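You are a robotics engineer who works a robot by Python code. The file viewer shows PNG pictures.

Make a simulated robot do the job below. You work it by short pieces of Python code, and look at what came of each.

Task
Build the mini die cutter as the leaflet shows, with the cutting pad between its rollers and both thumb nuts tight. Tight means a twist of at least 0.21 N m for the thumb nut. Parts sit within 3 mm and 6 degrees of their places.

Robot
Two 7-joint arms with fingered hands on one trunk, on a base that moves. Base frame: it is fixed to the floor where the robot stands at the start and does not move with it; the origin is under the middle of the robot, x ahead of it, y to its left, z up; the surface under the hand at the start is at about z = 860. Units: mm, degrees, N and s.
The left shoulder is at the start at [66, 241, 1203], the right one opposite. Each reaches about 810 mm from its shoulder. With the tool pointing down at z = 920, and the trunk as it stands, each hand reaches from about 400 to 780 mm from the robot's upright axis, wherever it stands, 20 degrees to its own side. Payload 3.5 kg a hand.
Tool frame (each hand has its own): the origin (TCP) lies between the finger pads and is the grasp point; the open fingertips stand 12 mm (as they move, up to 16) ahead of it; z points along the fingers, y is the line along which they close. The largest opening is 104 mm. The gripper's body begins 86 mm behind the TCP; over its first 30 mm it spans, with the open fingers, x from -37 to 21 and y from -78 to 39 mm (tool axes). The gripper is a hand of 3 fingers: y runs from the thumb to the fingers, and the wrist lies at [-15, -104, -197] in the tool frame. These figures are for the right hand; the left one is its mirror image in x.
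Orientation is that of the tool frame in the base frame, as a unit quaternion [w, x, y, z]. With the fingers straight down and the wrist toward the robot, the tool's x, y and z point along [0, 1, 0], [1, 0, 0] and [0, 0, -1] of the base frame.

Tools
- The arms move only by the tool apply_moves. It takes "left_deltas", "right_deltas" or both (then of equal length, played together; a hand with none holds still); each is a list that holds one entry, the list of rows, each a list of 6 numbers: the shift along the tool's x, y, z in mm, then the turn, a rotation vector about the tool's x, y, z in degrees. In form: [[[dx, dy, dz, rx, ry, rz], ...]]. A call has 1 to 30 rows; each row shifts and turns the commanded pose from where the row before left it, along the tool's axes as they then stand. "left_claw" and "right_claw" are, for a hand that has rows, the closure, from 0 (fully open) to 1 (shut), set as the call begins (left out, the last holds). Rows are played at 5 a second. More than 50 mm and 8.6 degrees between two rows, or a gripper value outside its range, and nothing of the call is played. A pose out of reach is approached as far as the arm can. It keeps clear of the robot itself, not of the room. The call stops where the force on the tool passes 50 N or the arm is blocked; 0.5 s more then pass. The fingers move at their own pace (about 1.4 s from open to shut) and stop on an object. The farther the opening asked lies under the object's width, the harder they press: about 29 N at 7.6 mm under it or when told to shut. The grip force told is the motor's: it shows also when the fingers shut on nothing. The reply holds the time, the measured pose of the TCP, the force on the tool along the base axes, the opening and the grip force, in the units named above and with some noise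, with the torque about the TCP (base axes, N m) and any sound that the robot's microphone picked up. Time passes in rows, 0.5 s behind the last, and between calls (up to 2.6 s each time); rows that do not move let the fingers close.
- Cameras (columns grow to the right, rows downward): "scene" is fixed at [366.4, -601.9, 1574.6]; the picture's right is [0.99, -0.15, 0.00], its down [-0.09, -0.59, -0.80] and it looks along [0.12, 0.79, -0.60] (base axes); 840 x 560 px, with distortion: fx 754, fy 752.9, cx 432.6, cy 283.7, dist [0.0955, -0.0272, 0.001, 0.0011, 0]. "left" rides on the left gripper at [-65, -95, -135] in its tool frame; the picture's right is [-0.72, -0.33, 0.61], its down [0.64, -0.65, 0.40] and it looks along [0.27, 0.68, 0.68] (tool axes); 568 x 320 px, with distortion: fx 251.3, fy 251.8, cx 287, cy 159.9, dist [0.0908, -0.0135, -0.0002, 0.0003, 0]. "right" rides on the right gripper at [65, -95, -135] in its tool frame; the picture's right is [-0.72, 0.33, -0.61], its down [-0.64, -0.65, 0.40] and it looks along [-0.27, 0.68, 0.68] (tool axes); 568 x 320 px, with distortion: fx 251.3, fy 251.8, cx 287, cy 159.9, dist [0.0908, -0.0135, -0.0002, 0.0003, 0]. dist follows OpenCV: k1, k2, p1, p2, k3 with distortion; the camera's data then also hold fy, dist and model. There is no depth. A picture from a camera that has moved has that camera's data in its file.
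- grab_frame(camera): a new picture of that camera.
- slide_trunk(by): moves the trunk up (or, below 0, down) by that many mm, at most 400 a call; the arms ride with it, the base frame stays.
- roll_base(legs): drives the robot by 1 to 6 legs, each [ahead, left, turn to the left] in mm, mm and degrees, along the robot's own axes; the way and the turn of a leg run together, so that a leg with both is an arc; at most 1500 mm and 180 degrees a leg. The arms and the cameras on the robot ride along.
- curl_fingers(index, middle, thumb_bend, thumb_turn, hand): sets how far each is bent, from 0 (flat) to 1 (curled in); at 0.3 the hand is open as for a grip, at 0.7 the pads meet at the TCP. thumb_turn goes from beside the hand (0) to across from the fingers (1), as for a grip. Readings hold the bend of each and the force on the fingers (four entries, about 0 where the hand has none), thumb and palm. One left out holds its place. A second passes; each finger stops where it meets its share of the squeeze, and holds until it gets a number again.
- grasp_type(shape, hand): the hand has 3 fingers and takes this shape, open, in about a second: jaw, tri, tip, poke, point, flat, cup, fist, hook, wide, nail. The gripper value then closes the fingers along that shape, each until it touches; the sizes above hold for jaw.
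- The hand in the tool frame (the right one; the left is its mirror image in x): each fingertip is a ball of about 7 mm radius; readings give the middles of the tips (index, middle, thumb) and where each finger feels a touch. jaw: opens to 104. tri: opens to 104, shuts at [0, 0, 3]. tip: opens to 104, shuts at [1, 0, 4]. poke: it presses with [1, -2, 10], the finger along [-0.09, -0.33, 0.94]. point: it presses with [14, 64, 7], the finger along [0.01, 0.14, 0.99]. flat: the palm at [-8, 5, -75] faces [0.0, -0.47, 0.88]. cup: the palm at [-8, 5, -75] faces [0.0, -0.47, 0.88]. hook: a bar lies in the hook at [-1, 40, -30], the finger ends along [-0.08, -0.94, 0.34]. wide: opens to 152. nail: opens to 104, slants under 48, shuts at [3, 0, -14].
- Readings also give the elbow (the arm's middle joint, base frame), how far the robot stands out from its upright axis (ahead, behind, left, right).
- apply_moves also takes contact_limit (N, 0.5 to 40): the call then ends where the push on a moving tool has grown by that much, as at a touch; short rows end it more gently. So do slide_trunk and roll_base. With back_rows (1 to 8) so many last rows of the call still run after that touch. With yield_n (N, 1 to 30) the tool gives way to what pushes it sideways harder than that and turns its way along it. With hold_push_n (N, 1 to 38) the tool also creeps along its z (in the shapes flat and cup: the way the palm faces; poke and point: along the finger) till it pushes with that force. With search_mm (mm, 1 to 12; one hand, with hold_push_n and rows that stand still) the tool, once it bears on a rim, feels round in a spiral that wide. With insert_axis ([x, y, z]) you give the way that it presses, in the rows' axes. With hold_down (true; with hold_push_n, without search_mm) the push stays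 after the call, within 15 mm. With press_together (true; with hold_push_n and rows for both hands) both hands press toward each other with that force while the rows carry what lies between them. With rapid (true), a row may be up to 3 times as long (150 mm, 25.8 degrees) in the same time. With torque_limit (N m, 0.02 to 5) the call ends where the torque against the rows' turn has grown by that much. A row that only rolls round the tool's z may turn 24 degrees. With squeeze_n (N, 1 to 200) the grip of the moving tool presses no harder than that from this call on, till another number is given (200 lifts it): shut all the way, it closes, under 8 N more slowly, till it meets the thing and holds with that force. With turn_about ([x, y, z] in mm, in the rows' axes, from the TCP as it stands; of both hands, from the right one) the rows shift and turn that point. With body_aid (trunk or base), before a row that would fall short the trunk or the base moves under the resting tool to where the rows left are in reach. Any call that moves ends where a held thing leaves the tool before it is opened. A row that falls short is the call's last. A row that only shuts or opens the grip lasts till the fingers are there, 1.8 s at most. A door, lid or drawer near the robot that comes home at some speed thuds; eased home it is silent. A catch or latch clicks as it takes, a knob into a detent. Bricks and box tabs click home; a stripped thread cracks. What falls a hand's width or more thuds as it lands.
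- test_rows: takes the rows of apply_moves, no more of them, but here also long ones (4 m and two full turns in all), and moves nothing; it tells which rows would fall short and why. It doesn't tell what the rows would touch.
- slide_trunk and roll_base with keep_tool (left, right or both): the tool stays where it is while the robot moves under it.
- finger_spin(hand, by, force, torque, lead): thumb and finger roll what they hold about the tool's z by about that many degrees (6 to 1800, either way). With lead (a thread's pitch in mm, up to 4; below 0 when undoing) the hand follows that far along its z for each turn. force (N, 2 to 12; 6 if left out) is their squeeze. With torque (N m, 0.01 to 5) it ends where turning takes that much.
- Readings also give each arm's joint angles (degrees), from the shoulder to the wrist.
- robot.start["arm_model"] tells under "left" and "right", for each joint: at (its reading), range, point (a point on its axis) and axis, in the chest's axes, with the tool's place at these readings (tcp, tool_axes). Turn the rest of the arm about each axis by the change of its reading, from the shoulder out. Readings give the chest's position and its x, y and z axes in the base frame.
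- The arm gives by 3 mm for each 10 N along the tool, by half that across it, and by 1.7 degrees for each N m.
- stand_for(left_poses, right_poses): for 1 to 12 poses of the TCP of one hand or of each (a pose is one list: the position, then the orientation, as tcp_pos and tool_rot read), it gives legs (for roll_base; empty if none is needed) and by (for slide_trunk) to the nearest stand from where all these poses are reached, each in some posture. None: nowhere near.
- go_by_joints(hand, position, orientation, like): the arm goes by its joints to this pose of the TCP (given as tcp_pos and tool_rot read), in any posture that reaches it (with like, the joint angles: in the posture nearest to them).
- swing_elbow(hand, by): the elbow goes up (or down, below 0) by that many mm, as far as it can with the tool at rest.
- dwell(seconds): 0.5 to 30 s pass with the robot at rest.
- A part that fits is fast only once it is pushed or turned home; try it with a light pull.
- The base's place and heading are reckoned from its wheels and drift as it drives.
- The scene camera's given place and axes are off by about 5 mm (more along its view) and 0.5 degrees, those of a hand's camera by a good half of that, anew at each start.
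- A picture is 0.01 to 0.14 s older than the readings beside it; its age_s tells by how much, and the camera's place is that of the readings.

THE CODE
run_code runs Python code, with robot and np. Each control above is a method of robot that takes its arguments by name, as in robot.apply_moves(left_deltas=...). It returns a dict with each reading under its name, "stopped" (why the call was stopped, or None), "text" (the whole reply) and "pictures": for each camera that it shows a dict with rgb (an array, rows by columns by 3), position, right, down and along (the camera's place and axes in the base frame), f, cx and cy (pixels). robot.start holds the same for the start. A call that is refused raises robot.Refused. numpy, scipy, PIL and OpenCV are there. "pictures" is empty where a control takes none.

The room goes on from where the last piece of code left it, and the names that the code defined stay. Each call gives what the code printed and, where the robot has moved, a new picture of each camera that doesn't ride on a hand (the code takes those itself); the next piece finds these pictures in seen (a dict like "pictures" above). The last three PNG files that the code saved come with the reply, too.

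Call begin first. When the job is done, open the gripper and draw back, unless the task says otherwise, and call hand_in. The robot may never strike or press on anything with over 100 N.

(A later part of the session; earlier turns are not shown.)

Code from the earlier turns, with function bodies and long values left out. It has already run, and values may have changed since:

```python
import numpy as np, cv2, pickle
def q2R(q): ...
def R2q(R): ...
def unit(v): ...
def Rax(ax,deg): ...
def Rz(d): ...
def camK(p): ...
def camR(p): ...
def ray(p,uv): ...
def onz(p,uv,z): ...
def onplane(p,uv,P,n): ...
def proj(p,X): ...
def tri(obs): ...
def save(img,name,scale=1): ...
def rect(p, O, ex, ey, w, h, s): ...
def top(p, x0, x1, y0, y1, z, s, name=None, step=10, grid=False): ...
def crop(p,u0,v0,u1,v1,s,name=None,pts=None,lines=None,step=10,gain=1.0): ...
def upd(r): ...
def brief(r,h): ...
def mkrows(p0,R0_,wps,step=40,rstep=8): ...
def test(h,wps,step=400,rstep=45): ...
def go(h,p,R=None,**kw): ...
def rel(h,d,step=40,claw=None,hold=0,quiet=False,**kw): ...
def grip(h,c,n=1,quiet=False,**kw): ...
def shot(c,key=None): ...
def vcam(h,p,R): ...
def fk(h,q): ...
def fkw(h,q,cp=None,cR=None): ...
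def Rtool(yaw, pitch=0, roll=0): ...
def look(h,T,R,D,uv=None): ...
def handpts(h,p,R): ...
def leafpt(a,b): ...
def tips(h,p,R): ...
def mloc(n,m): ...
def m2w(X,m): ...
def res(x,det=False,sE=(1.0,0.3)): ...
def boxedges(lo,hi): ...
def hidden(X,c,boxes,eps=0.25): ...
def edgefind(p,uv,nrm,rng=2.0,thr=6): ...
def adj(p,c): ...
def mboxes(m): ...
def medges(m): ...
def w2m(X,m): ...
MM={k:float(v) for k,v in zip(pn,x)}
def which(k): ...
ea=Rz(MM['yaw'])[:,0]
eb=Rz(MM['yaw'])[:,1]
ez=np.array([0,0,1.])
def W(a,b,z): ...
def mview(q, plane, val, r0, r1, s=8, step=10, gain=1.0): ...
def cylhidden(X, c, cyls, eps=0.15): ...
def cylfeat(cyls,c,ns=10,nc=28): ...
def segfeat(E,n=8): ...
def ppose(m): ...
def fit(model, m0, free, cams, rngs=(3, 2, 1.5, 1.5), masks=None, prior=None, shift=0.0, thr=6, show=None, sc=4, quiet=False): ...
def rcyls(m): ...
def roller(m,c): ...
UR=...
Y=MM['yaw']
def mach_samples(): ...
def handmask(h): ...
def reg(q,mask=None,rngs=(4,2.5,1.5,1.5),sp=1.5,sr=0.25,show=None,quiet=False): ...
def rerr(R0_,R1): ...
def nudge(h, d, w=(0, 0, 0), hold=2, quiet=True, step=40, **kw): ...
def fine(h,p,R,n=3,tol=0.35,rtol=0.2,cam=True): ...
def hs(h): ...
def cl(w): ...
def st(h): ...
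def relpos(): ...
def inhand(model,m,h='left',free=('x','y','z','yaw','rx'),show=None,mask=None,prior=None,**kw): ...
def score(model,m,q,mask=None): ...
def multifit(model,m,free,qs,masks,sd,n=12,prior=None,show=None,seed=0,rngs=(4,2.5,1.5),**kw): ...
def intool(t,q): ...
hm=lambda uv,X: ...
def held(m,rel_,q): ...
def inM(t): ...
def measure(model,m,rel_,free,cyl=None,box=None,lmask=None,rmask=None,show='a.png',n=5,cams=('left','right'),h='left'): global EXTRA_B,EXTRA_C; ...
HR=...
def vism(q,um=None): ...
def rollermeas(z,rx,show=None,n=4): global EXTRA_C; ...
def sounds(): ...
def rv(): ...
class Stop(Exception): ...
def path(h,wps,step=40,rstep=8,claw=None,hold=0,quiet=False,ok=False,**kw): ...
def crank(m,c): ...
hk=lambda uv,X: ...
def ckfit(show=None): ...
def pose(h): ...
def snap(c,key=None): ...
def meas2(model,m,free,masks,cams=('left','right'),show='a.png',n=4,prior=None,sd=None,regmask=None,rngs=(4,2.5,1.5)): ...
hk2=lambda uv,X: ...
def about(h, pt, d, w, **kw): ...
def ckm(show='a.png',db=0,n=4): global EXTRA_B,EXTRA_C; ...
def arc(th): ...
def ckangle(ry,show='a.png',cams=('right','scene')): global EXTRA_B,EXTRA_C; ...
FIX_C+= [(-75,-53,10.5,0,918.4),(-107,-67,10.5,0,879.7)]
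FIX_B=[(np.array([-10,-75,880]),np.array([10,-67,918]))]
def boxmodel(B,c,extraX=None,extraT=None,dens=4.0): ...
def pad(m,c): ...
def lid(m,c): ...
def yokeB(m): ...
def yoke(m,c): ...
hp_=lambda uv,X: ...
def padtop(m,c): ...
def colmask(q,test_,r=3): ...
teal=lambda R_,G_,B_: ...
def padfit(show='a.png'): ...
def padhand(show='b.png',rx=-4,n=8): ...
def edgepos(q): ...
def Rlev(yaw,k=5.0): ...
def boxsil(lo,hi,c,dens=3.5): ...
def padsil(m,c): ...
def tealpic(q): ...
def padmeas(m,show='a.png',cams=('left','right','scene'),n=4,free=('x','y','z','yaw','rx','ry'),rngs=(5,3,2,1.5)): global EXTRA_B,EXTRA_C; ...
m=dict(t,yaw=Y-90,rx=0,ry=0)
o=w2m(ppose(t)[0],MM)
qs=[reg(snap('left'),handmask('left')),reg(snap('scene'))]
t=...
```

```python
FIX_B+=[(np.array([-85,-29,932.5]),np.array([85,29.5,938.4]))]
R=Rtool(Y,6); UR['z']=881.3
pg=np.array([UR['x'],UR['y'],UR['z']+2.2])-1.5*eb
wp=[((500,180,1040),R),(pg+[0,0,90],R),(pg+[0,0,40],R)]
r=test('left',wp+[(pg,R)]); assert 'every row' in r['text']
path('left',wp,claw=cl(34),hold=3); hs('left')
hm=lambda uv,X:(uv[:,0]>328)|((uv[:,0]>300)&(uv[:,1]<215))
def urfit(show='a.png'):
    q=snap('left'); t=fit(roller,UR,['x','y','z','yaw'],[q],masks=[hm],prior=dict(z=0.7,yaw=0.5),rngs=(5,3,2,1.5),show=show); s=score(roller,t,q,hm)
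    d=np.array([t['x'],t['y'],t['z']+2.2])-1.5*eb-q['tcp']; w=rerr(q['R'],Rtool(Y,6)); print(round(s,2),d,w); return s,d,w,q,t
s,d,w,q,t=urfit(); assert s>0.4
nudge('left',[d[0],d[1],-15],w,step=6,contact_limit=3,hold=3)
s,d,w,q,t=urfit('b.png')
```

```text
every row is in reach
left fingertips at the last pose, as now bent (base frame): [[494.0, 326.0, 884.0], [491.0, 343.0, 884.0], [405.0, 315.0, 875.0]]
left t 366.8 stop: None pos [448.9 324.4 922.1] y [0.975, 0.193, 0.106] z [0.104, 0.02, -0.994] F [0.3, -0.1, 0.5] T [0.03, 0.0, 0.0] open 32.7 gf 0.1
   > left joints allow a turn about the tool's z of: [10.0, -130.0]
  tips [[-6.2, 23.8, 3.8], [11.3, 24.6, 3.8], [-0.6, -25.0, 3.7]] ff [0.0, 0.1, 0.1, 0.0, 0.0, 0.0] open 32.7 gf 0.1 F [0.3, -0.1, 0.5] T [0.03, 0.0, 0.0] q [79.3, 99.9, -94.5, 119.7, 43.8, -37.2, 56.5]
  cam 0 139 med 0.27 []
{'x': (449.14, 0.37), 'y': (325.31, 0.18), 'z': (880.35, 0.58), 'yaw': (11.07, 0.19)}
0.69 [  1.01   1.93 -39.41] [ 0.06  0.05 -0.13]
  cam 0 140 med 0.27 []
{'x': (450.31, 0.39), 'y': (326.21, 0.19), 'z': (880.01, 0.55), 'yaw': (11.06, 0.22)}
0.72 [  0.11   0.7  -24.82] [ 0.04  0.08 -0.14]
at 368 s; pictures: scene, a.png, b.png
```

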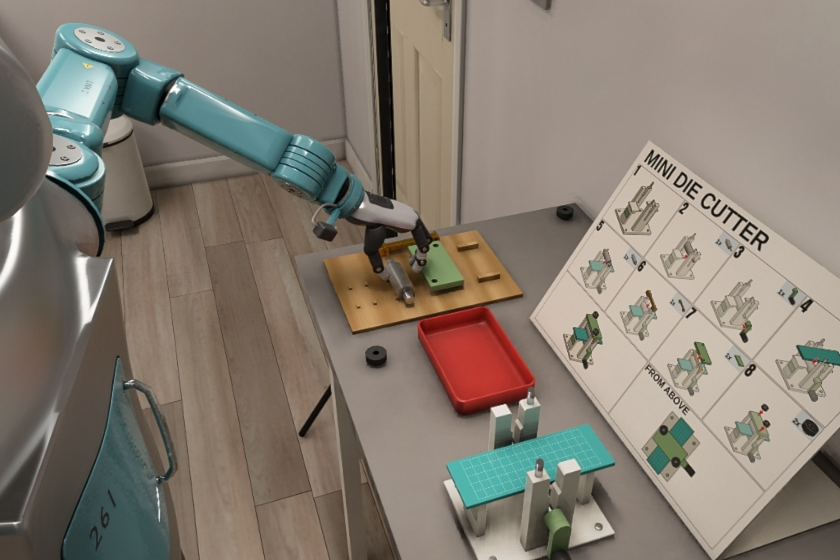

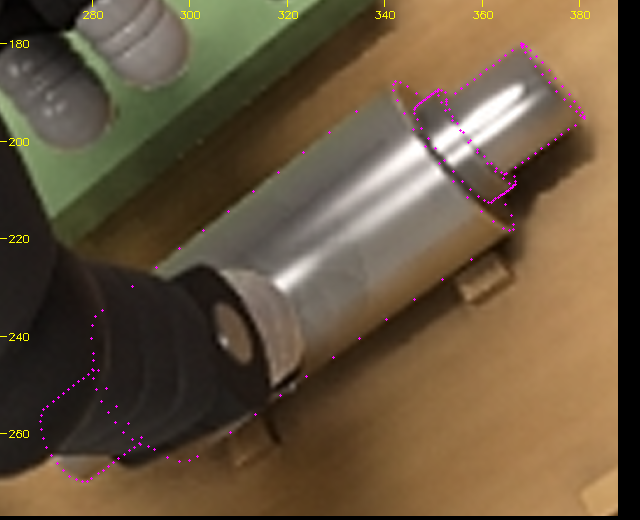

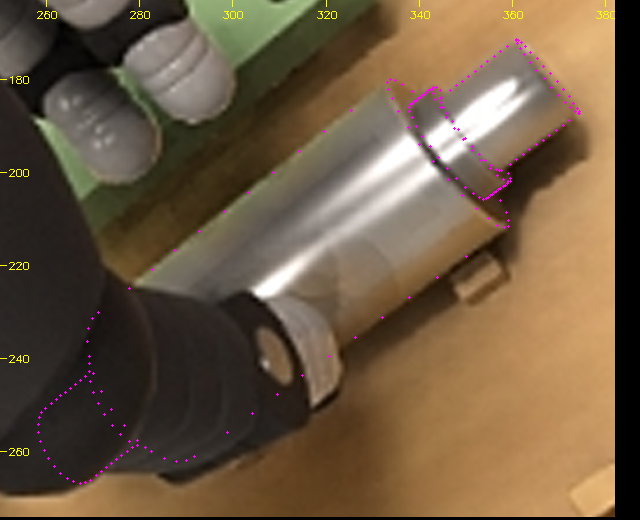

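```python
import inspect
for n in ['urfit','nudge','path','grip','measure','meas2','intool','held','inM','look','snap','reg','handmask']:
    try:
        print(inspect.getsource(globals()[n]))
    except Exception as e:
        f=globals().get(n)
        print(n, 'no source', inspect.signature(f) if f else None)
print(hs('left'))
print(UR)
```

```text
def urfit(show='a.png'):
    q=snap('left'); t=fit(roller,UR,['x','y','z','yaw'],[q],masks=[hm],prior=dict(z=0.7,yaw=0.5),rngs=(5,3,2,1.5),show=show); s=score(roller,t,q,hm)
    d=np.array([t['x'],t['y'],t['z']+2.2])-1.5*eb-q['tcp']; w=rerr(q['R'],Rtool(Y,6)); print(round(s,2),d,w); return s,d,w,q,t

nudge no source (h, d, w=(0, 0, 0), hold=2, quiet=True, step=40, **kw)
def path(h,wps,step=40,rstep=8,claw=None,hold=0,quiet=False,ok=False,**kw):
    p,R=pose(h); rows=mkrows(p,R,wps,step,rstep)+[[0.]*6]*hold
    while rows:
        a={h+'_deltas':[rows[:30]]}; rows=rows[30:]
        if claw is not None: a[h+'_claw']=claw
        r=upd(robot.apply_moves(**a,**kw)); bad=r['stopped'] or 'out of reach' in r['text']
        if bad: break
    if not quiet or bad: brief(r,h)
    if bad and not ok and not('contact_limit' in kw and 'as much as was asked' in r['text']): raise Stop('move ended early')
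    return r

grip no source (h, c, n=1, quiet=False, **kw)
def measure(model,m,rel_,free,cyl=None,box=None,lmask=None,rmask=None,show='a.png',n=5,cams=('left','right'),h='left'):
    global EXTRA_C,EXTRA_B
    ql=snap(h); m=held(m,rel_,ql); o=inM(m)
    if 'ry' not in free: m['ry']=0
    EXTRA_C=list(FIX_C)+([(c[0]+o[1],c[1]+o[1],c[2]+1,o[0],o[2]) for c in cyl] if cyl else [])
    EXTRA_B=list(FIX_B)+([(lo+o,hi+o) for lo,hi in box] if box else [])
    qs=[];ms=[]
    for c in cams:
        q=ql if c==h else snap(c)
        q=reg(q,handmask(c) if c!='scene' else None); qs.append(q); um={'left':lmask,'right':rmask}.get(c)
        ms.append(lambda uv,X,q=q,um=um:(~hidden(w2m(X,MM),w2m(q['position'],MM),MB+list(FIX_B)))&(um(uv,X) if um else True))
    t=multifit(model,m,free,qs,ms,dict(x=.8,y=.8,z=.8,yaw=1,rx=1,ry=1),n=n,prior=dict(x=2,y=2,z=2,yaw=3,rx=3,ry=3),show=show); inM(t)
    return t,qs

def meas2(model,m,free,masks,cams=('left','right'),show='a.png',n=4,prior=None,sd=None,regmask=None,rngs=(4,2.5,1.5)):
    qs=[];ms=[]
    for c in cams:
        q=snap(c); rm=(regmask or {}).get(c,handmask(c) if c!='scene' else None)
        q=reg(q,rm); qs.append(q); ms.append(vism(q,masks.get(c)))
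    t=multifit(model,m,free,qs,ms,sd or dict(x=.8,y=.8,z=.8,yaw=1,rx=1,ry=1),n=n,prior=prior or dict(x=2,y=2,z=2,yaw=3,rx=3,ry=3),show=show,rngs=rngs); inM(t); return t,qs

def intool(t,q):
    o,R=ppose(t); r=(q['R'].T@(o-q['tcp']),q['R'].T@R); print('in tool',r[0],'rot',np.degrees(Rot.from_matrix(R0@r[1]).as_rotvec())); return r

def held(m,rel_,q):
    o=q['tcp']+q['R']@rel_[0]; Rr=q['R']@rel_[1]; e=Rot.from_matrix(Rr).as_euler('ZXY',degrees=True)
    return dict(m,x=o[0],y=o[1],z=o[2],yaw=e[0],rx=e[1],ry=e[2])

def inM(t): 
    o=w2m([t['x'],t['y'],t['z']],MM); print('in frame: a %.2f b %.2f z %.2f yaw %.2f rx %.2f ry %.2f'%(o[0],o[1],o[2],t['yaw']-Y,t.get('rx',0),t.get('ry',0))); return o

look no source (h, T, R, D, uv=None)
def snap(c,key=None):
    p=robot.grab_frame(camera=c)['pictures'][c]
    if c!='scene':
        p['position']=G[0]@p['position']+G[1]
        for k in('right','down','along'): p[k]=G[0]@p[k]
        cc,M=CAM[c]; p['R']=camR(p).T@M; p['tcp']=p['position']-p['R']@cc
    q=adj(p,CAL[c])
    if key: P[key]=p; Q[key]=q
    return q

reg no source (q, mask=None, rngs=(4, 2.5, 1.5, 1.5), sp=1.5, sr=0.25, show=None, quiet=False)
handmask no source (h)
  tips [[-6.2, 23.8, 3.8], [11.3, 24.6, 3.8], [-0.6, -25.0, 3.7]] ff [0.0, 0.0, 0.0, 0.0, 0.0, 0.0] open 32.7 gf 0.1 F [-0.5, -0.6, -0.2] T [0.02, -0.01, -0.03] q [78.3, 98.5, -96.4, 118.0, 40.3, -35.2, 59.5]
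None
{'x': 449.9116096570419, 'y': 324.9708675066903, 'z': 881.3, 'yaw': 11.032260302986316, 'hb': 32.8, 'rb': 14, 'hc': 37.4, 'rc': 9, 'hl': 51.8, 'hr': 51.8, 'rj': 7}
at 368 s; pictures: none, as the robot has not moved
```

```python
s,d,w,q,t=urfit()
if s>0: 
    nudge('left',[d[0],d[1],-12],w,step=6,contact_limit=2.5,quiet=False)
    s,d,w,q,t=urfit('b.png')
    hs('left')
```

```text
cam 0 139 med 0.23 []
{'x': (450.06, 0.37), 'y': (326.08, 0.18), 'z': (880.41, 0.52), 'yaw': (11.06, 0.21)}
0.72 [ -0.13   0.57 -24.42] [ 0.04  0.08 -0.14]
left t 369.4 stop: None pos [450.1 326.2 897.7] y [0.975, 0.193, 0.106] z [0.104, 0.02, -0.994] F [1.2, 0.4, 0.5] T [-0.01, -0.03, 0.02] open 32.7 gf 0.1
   > left joints allow a turn about the tool's z of: [10.0, -130.0]
  cam 0 129 med 0.25 []
{'x': (448.99, 0.41), 'y': (326.07, 0.18), 'z': (879.96, 0.52), 'yaw': (11.32, 0.26)}
0.68 [ -0.31  -0.62 -14.8 ] [ 0.01  0.13 -0.14]
  tips [[-6.2, 23.8, 3.8], [11.3, 24.6, 3.8], [-0.6, -25.0, 3.7]] ff [0.0, 0.1, 0.1, 0.1, 0.0, 0.0] open 32.7 gf 0.1 F [1.2, 0.4, 0.5] T [-0.01, -0.03, 0.02] q [77.7, 97.7, -97.7, 117.0, 37.8, -33.9, 61.7]
at 369 s; pictures: scene, a.png, b.png
```

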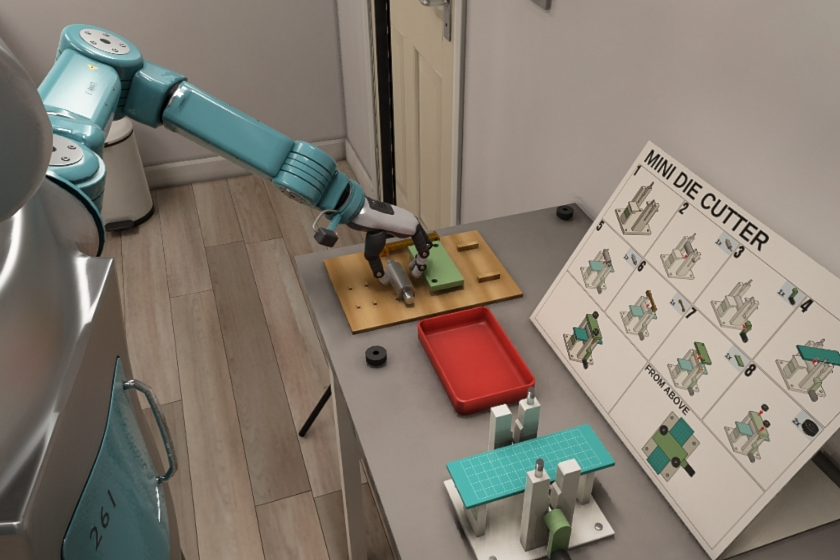

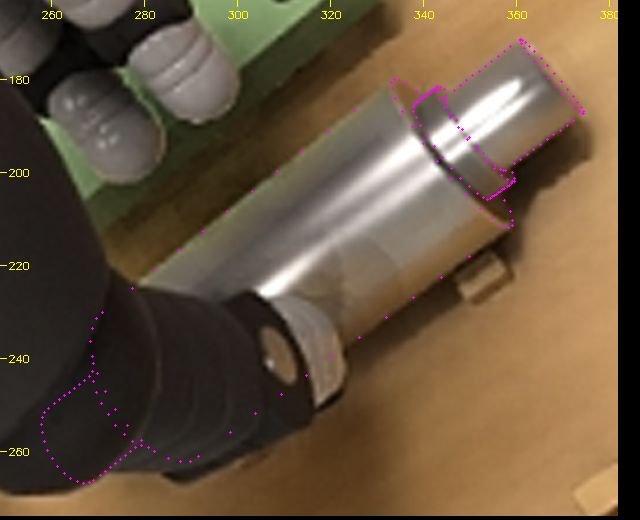

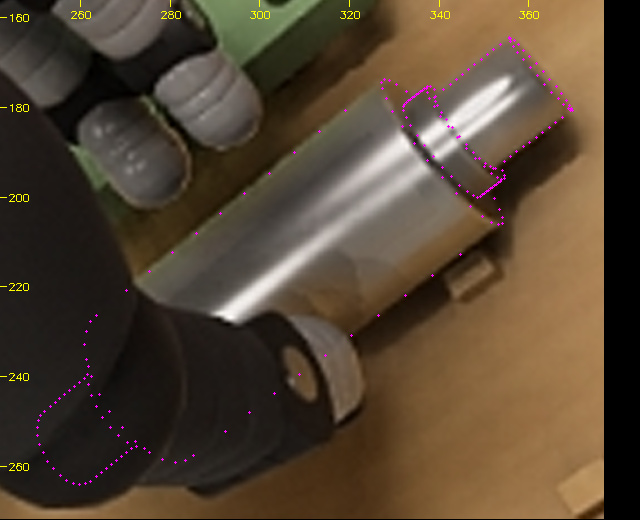

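```python
nudge('left',np.array([-0.3,-0.3,-9])-1.0*ea,step=4.5,contact_limit=2.5,quiet=False)
s,d,w,q,t=urfit('b.png')
hs('left')
save(crop(q,(200,100,400,260),4),'a.png') if False else None
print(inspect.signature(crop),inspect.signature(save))
qs=snap('scene')
from PIL import Image
Image.fromarray(qs['rgb'][220:320,350:480]).resize((910,700),Image.BICUBIC).save('c.png')
Image.fromarray(q['rgb']).resize((1136,640),Image.BICUBIC).save('a.png')
```

```text
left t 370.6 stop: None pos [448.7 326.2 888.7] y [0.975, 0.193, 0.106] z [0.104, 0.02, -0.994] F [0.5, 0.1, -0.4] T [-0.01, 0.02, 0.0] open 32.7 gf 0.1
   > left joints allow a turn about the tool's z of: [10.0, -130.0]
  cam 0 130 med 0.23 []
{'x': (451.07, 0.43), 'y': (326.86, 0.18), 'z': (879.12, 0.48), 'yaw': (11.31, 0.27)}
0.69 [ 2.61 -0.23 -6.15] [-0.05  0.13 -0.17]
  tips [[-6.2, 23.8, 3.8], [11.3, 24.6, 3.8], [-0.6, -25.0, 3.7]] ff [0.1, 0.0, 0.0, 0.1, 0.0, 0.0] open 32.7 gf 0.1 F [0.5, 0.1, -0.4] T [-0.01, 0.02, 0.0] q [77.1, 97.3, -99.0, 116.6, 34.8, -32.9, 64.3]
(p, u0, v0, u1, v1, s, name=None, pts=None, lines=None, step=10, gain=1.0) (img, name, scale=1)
at 371 s; pictures: scene, b.png, c.png, a.png
```

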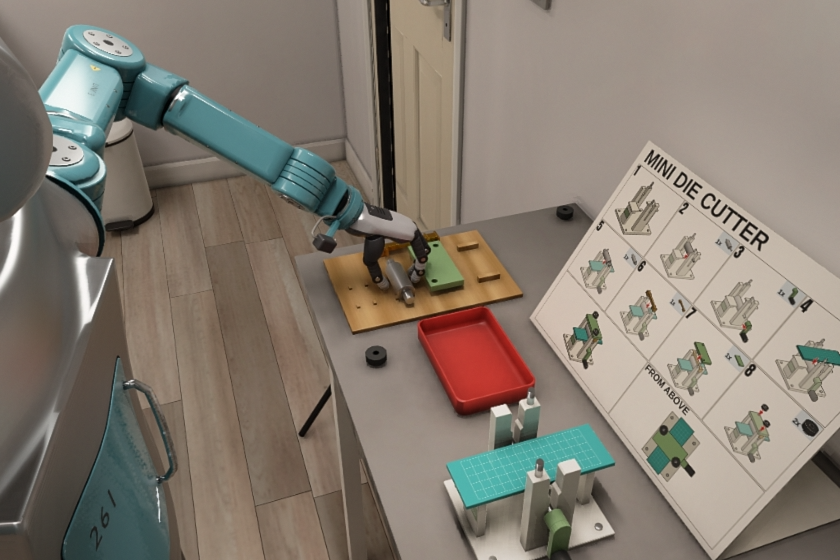

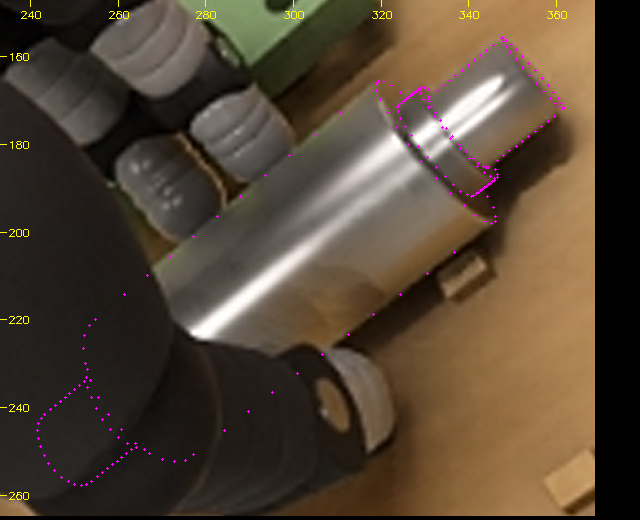

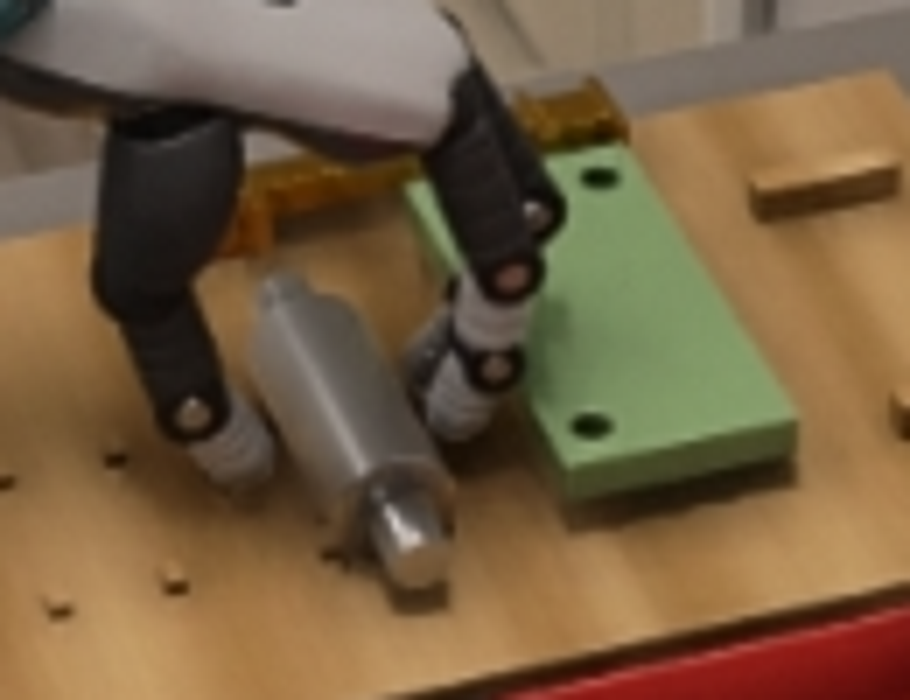

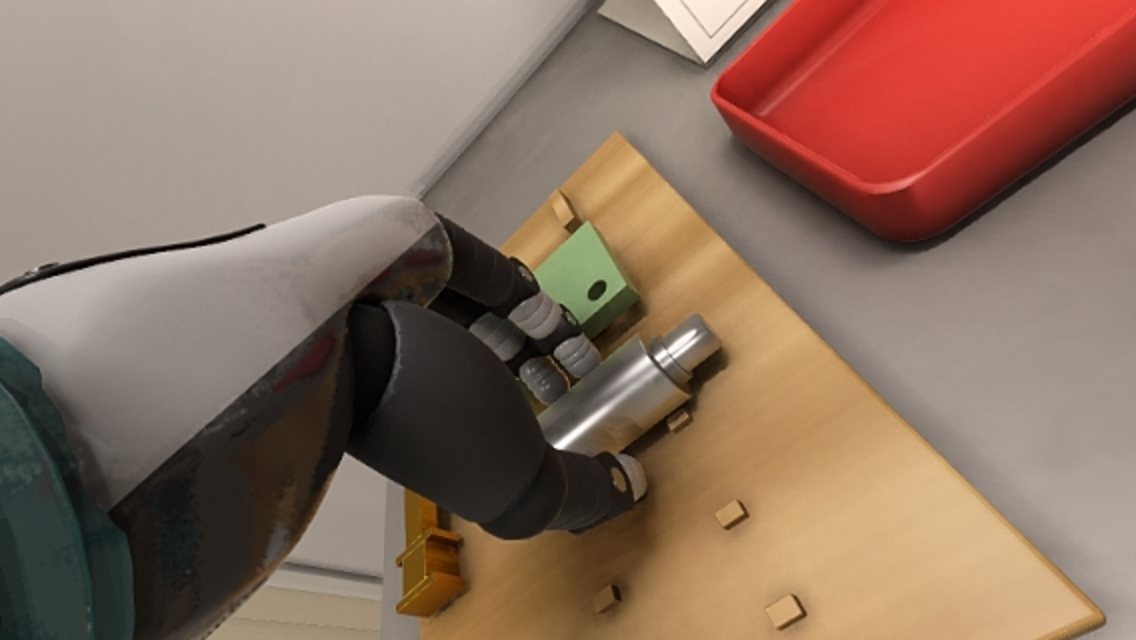

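```python
nudge('left',np.array([0,-0.3,-5.3])+0.9*ea,step=2.7,contact_limit=2.5,quiet=False)
s,d,w,q,t=urfit('b.png')
hs('left')
qs=snap('scene')
Image.fromarray(qs['rgb'][220:320,350:480]).resize((910,700),Image.BICUBIC).save('c.png')
```

```text
left t 371.8 stop: stopped in row 3 (left hand): the force on the tool changed by as much as was asked; the commanded pose now lies on the row's line, as far along as the tool got pos [451.5 327.6 885. ] y [0.975, 0.193, 0.107] z [0.104, 0.023, -0.994] F [-0.2, -0.3, -0.2] T [-0.03, -0.07, 0.04] open 32.3 gf 0.1
   > left joints allow a turn about the tool's z of: [10.0, -140.0]
   > stopped in row 3 (left hand): the force on the tool changed by as much as was asked; the commanded pose now lies on the row's line, as far along as the tool got
  cam 0 128 med 0.25 []
{'x': (450.36, 0.44), 'y': (325.57, 0.18), 'z': (880.58, 0.45), 'yaw': (11.7, 0.32)}
0.69 [ 0.2  -0.51 -2.72] [ 0.03  0.16 -0.15]
  tips [[-6.2, 23.8, 3.8], [11.3, 24.6, 3.8], [-0.6, -25.0, 3.7]] ff [0.0, 0.6, 0.0, 0.1, 0.0, 0.1] open 32.3 gf 0.1 F [-0.2, -0.3, -0.2] T [-0.03, -0.07, 0.04] q [76.9, 96.7, -99.2, 116.1, 34.1, -32.7, 65.0]
at 372 s; pictures: scene, b.png, c.png
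```

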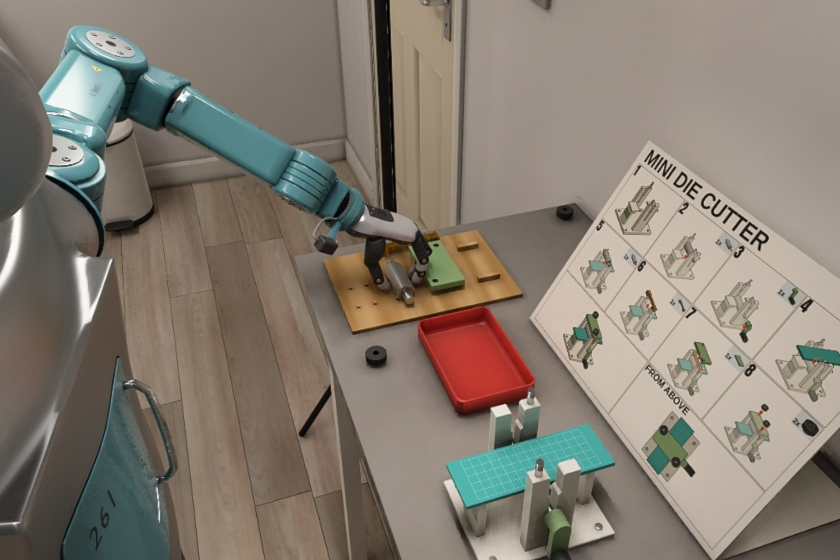

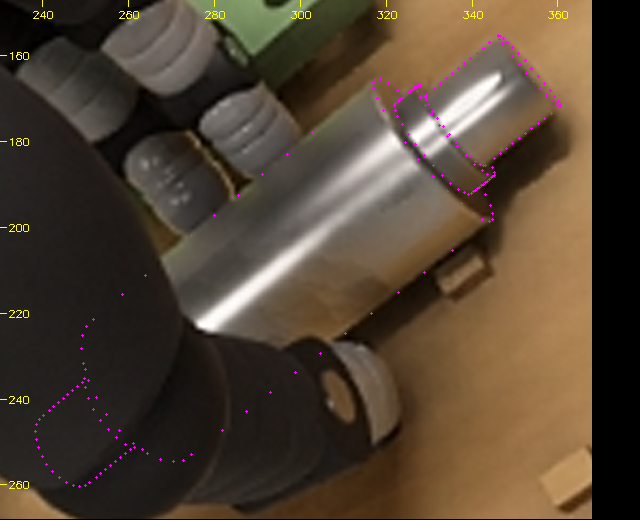

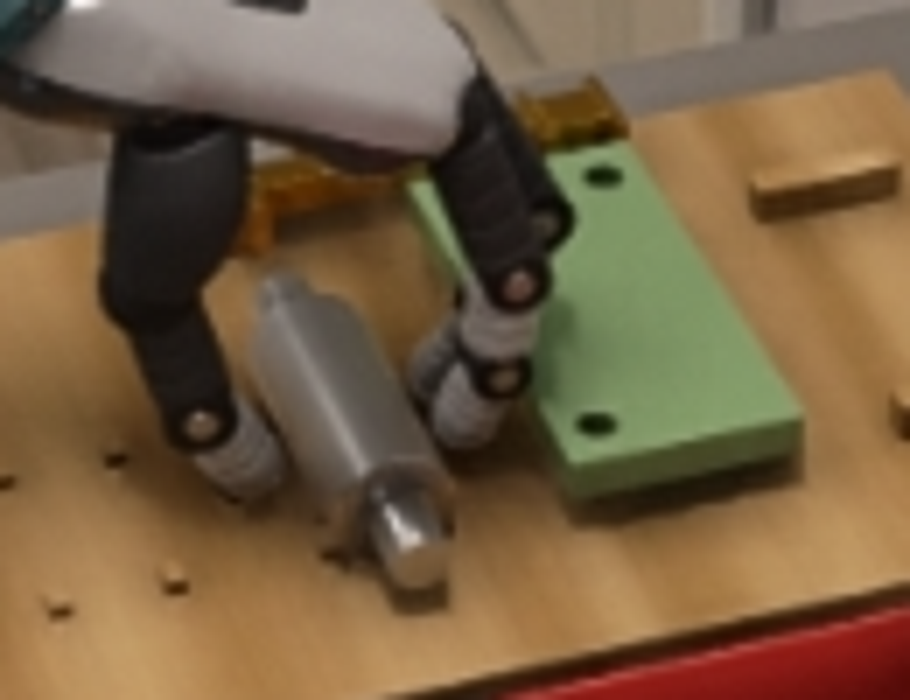

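```python
grip('left',cl(28.8),1)
hs('left')
nudge('left',np.array([0,-0.3,-2.6])-0.3*ea,step=1.3,contact_limit=3,quiet=False)
s,d,w,q,t=urfit('b.png')
hs('left')
qs=snap('scene')
Image.fromarray(qs['rgb'][220:320,350:480]).resize((910,700),Image.BICUBIC).save('c.png')
```

```text
left t 372.5 stop: None pos [451.4 327.4 884.9] y [0.975, 0.193, 0.106] z [0.104, 0.02, -0.994] F [-0.2, -0.2, 0.6] T [-0.02, 0.02, -0.02] open 27.4 gf 0.0
   > left joints allow a turn about the tool's z of: [10.0, -140.0]
  tips [[-5.9, 20.4, 4.4], [10.2, 21.3, 3.2], [0.0, -21.7, 2.8]] ff [0.0, 0.1, 0.0, 0.1, 0.3, 0.0] open 27.4 gf 0.0 F [-0.2, -0.2, 0.6] T [-0.02, 0.02, -0.02] q [76.8, 96.7, -99.1, 116.1, 34.2, -32.7, 64.9]
left t 373.6 stop: None pos [450.1 325.3 883.4] y [0.975, 0.193, 0.106] z [0.104, 0.02, -0.994] F [-1.0, 0.1, 0.5] T [0.02, -0.04, 0.02] open 27.7 gf 0.1
   > left joints allow a turn about the tool's z of: [10.0, -140.0]
  cam 0 129 med 0.2 []
{'x': (450.45, 0.37), 'y': (325.8, 0.16), 'z': (880.8, 0.4), 'yaw': (11.45, 0.26)}
0.72 [ 1.21  0.68 -0.99] [-0.01  0.18 -0.12]
  tips [[-6.3, 21.8, 3.5], [10.2, 21.3, 3.2], [0.0, -21.7, 2.8]] ff [0.0, 0.8, 0.0, 0.1, 0.1, 0.0] open 27.7 gf 0.1 F [-1.0, 0.1, 0.5] T [0.02, -0.04, 0.02] q [76.7, 96.6, -99.5, 116.2, 33.2, -32.6, 65.8]
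at 374 s; pictures: scene, b.png, c.png
```

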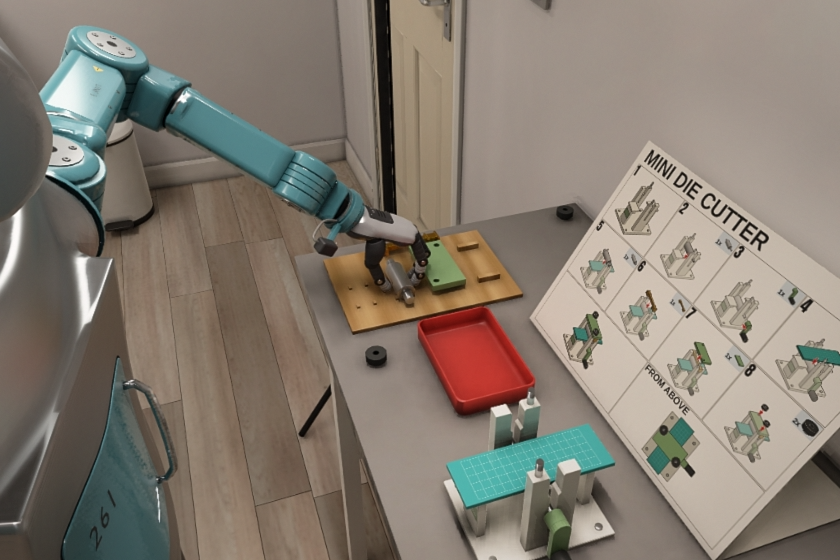

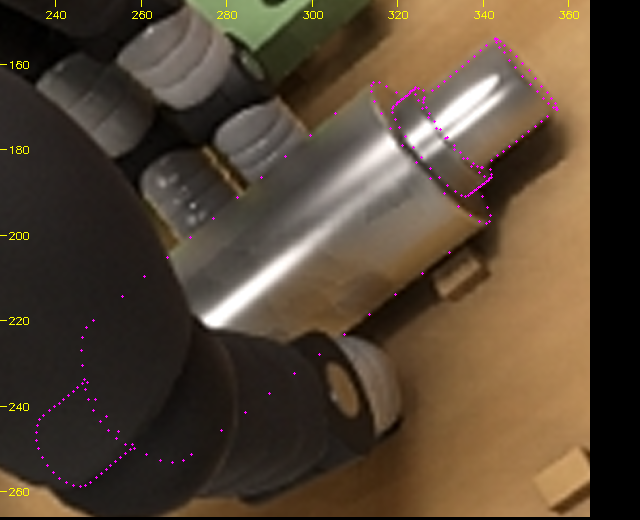

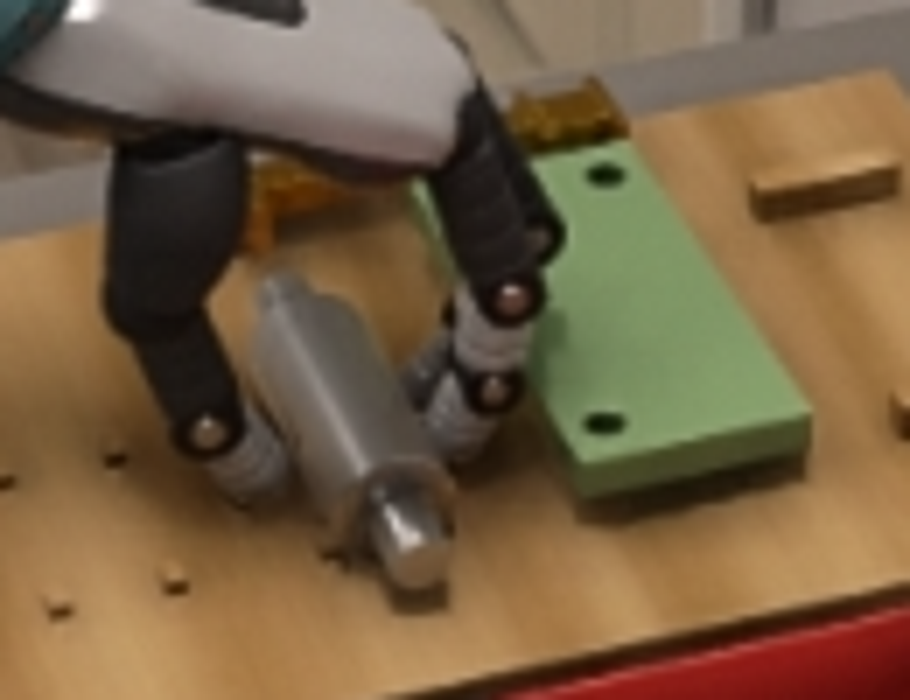

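```python
nudge('left',np.array([0,0,-0.8])+0.4*ea,step=1.3,contact_limit=3,quiet=False)
grip('left',1.0,2,squeeze_n=20)
hs('left')
nudge('left',[0,0,7],step=2.4,hold=3,quiet=False)
hs('left')
q=snap('left'); t=fit(roller,dict(UR,z=888),['x','y','z','yaw','rx'],[q],masks=[hm],prior=dict(z=2,yaw=1,rx=1),rngs=(5,3,2,1.5),show='b.png')
HR2=intool(t,q)
```

```text
left t 374.4 stop: None pos [449.9 326.5 882.5] y [0.975, 0.193, 0.106] z [0.104, 0.02, -0.994] F [-0.4, 0.2, 2.2] T [0.0, 0.03, 0.04] open 27.7 gf 0.0
   > left joints allow a turn about the tool's z of: [10.0, -140.0]
left t 375.6 stop: None pos [449.7 325.4 882.7] y [0.975, 0.193, 0.105] z [0.103, 0.021, -0.994] F [-0.4, -0.7, 1.4] T [-0.03, 0.1, 0.02] open 22.2 gf 20.4
   > left joints allow a turn about the tool's z of: [10.0, -140.0]
  tips [[-6.5, 17.4, 4.3], [11.2, 17.9, 4.4], [0.3, -19.6, 3.6]] ff [10.8, 7.0, 0.0, 0.0, 21.8, 0.0] open 22.2 gf 20.4 F [-0.4, -0.7, 1.4] T [-0.03, 0.1, 0.02] q [76.6, 96.4, -99.4, 115.9, 33.6, -32.5, 65.5]
left t 377.6 stop: None pos [449.5 325.7 888.7] y [0.975, 0.193, 0.106] z [0.104, 0.02, -0.994] F [1.0, -0.3, -3.2] T [-0.03, -0.01, -0.02] open 22.1 gf 19.7
   > left joints allow a turn about the tool's z of: [10.0, -140.0]
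  tips [[-6.5, 17.4, 4.3], [10.4, 19.0, 3.8], [0.3, -19.6, 3.6]] ff [10.8, 7.0, 0.0, 0.1, 18.0, 0.0] open 22.1 gf 19.7 F [1.0, -0.3, -3.2] T [-0.03, -0.01, -0.02] q [76.8, 97.2, -98.3, 116.6, 35.3, -33.1, 64.0]
Traceback (most recent call last):
  File "code102", line 6, in <module>
    q=snap('left'); t=fit(roller,dict(UR,z=888),['x','y','z','yaw','rx'],[q],masks=[hm],prior=dict(z=2,yaw=1,rx=1),rngs=(5,3,2,1.5),show='b.png')
                      ~~~^^^^^^^^^^^^^^^^^^^^^^^^^^^^^^^^^^^^^^^^^^^^^^^^^^^^^^^^^^^^^^^^^^^^^^^^^^^^^^^^^^^^^^^^^^^^^^^^^^^^^^^^^^^^^^^^^^^^^^^^
KeyError: 'rx'
at 378 s; pictures: scene
```

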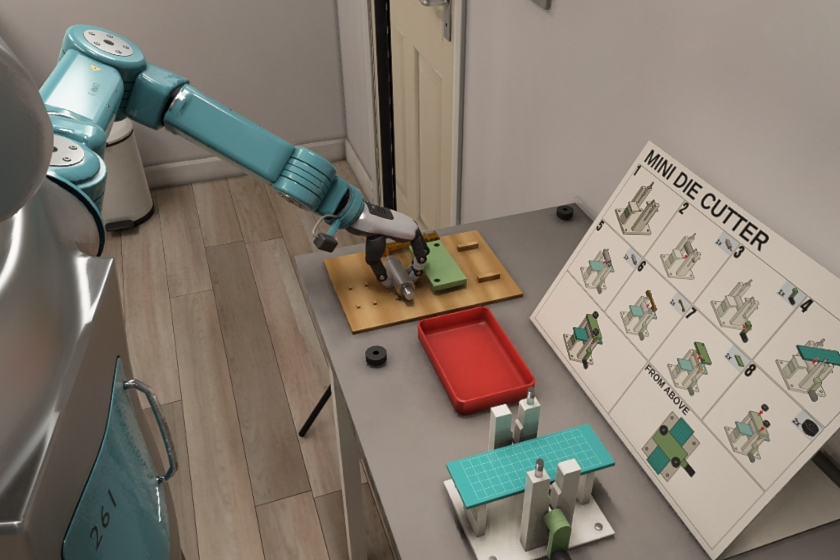

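```python
UR=dict(UR,rx=0,ry=0)
q=snap('left'); t=fit(roller,dict(UR,z=887),['x','y','z','yaw','rx'],[q],masks=[hm],prior=dict(z=2,yaw=1,rx=1),rngs=(5,3,2,1.5),show='b.png')
HR2=intool(t,q); print(t)
print('earlier',HR[0])
print(FIX_B,FIX_C)
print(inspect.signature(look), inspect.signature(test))
hs('left'); hs('right')
```

```text
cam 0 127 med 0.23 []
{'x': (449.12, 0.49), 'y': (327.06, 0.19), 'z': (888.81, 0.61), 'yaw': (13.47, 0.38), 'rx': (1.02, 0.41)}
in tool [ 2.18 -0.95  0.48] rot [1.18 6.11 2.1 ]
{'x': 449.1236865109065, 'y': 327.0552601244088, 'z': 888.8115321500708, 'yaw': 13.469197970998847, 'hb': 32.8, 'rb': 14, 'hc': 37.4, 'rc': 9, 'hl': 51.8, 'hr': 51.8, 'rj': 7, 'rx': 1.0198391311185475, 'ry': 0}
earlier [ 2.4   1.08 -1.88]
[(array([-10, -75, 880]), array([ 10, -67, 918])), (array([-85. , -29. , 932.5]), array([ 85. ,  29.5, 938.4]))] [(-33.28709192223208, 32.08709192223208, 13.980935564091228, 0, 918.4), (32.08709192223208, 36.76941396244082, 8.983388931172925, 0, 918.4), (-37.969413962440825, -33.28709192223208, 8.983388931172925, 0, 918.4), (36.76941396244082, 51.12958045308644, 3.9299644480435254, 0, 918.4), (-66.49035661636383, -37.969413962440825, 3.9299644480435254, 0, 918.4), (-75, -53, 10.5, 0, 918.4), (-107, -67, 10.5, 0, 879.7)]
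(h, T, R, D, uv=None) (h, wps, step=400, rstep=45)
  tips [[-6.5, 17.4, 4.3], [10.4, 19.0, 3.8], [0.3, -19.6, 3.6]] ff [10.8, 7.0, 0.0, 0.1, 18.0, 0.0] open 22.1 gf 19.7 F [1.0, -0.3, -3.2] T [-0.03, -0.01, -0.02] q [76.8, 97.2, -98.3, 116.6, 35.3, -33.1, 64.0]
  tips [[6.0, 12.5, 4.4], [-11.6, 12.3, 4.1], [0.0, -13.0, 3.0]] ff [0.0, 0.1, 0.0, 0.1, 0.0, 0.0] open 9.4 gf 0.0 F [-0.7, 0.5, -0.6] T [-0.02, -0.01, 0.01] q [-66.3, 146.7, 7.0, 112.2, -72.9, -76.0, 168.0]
at 378 s; pictures: b.png
```

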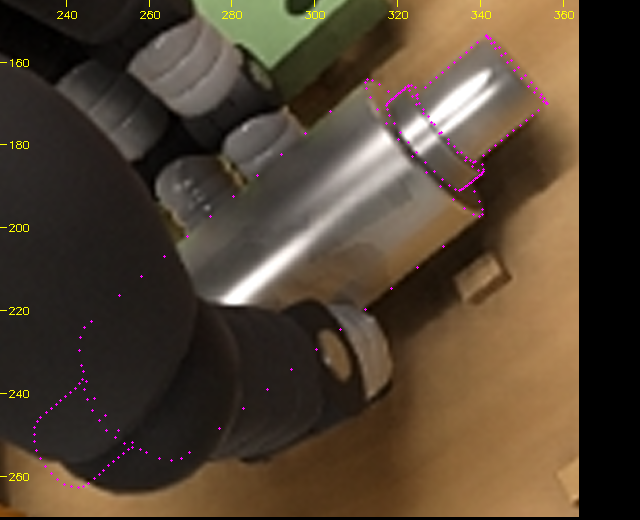

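```python
nudge('left',[0,0,60],step=12,hold=0,quiet=False)
for pitch in (0,3,6):
    Rg=Rtool(Y-2,pitch)
    print(pitch,test('left',[(np.array([450,326,1045.]),Rtool(Y,6)),(W(0,0,1045),Rg),(W(0,0,953),Rg)]))
for yaw in (18,28,35):
    pl=look('right',W(0,-10,962),Rtool(yaw,50),280,(170,140))
    print(yaw,pl if not isinstance(pl,tuple) else pl[0])
print(pose('right'))
```

```text
left t 379.1 stop: None pos [449.2 324.5 949.3] y [0.975, 0.193, 0.106] z [0.104, 0.02, -0.994] F [0.2, -0.6, -3.7] T [-0.02, 0.01, 0.02] open 21.4 gf 20.2
   > left joints allow a turn about the tool's z of: [10.0, -130.0]
every row is in reach
left fingertips at the last pose, as now bent (base frame): [[566.0, -92.0, 948.0], [563.0, -76.0, 948.0], [528.0, -92.0, 949.0]]
0 {'stopped': None, 'text': 'every row is in reach\nleft fingertips at the last pose, as now bent (base frame): [[566.0, -92.0, 948.0], [563.0, -76.0, 948.0], [528.0, -92.0, 949.0]]', 'every row is in reach': '', 'left fingertips at the last pose, as now bent (base frame)': [[566.0, -92.0, 948.0], [563.0, -76.0, 948.0], [528.0, -92.0, 949.0]], 'pictures': {}}
every row is in reach
left fingertips at the last pose, as now bent (base frame): [[566.0, -92.0, 949.0], [563.0, -76.0, 949.0], [529.0, -92.0, 948.0]]
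3 {'stopped': None, 'text': 'every row is in reach\nleft fingertips at the last pose, as now bent (base frame): [[566.0, -92.0, 949.0], [563.0, -76.0, 949.0], [529.0, -92.0, 948.0]]', 'every row is in reach': '', 'left fingertips at the last pose, as now bent (base frame)': [[566.0, -92.0, 949.0], [563.0, -76.0, 949.0], [529.0, -92.0, 948.0]], 'pictures': {}}
every row is in reach
left fingertips at the last pose, as now bent (base frame): [[566.0, -92.0, 950.0], [563.0, -76.0, 950.0], [529.0, -92.0, 947.0]]
6 {'stopped': None, 'text': 'every row is in reach\nleft fingertips at the last pose, as now bent (base frame): [[566.0, -92.0, 950.0], [563.0, -76.0, 950.0], [529.0, -92.0, 947.0]]', 'every row is in reach': '', 'left fingertips at the last pose, as now bent (base frame)': [[566.0, -92.0, 950.0], [563.0, -76.0, 950.0], [529.0, -92.0, 947.0]], 'pictures': {}}
18 [ 469.72 -224.35  985.42]
28 [ 492.21 -235.93  985.42]
35 [ 509.   -241.63  985.42]
(array([ 521.8, -329.3,  942. ]), array([[-0.71,  0.43,  0.56],
       [ 0.71,  0.43,  0.56],
       [-0.  ,  0.79, -0.61]]))
at 379 s; pictures: scene
```

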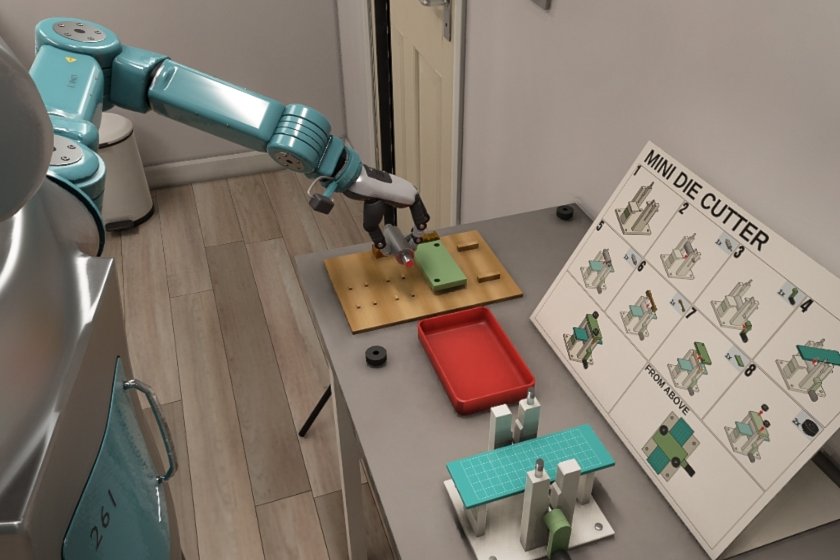

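```python
Ro=Rtool(30,50); po=look('right',W(0,-10,972),Ro,280,(170,140))
r=test('right',[(np.array([510,-320,990.]),Rtool(40,50)),(po,Ro)])
if 'every row' in r['text']:
    path('right',[(np.array([510,-320,990.]),Rtool(40,50)),(po,Ro)],step=30)
Rg=Rtool(Y-2,2)
path('left',[(np.array([450,326,1045.]),Rtool(Y,6)),(W(0,-2,1045),Rg)],step=30,rstep=4,hold=2)
hs('left')
q=snap('right'); Image.fromarray(q['rgb']).resize((1136,640),Image.BICUBIC).save('b.png')
q=snap('left'); Image.fromarray(q['rgb']).resize((1136,640),Image.BICUBIC).save('c.png')
```

```text
right hand would fall short: row 2 (row 2: joint 1, 2 at its end (1 is at the shoulder); short by 11.0 mm and 1.0 degrees; another posture of the arm reaches the last pose; with body_aid the robot looks for a place from which the rows are in reach)
right fingertips at the last pose, as now bent (base frame): [[503.0, -226.0, 1002.0], [511.0, -240.0, 1002.0], [491.0, -239.0, 983.0]]
left t 383.7 stop: None pos [ 547.2  -90.6 1044.8] y [0.986, 0.159, 0.04] z [0.039, 0.006, -0.999] F [-0.6, 0.4, -4.6] T [-0.02, -0.01, 0.0] open 21.3 gf 20.0
   > left joints allow a turn about the tool's z of: [170.0, -130.0]
  tips [[-6.5, 17.4, 4.3], [11.2, 18.6, 4.0], [0.2, -17.5, 3.1]] ff [11.6, 6.5, 0.1, 0.1, 18.2, 0.0] open 21.3 gf 20.0 F [-0.6, 0.4, -4.6] T [-0.02, -0.01, 0.0] q [92.5, 24.1, -78.7, 109.6, 49.0, -100.5, 86.7]
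at 384 s; pictures: scene, b.png, c.png
```

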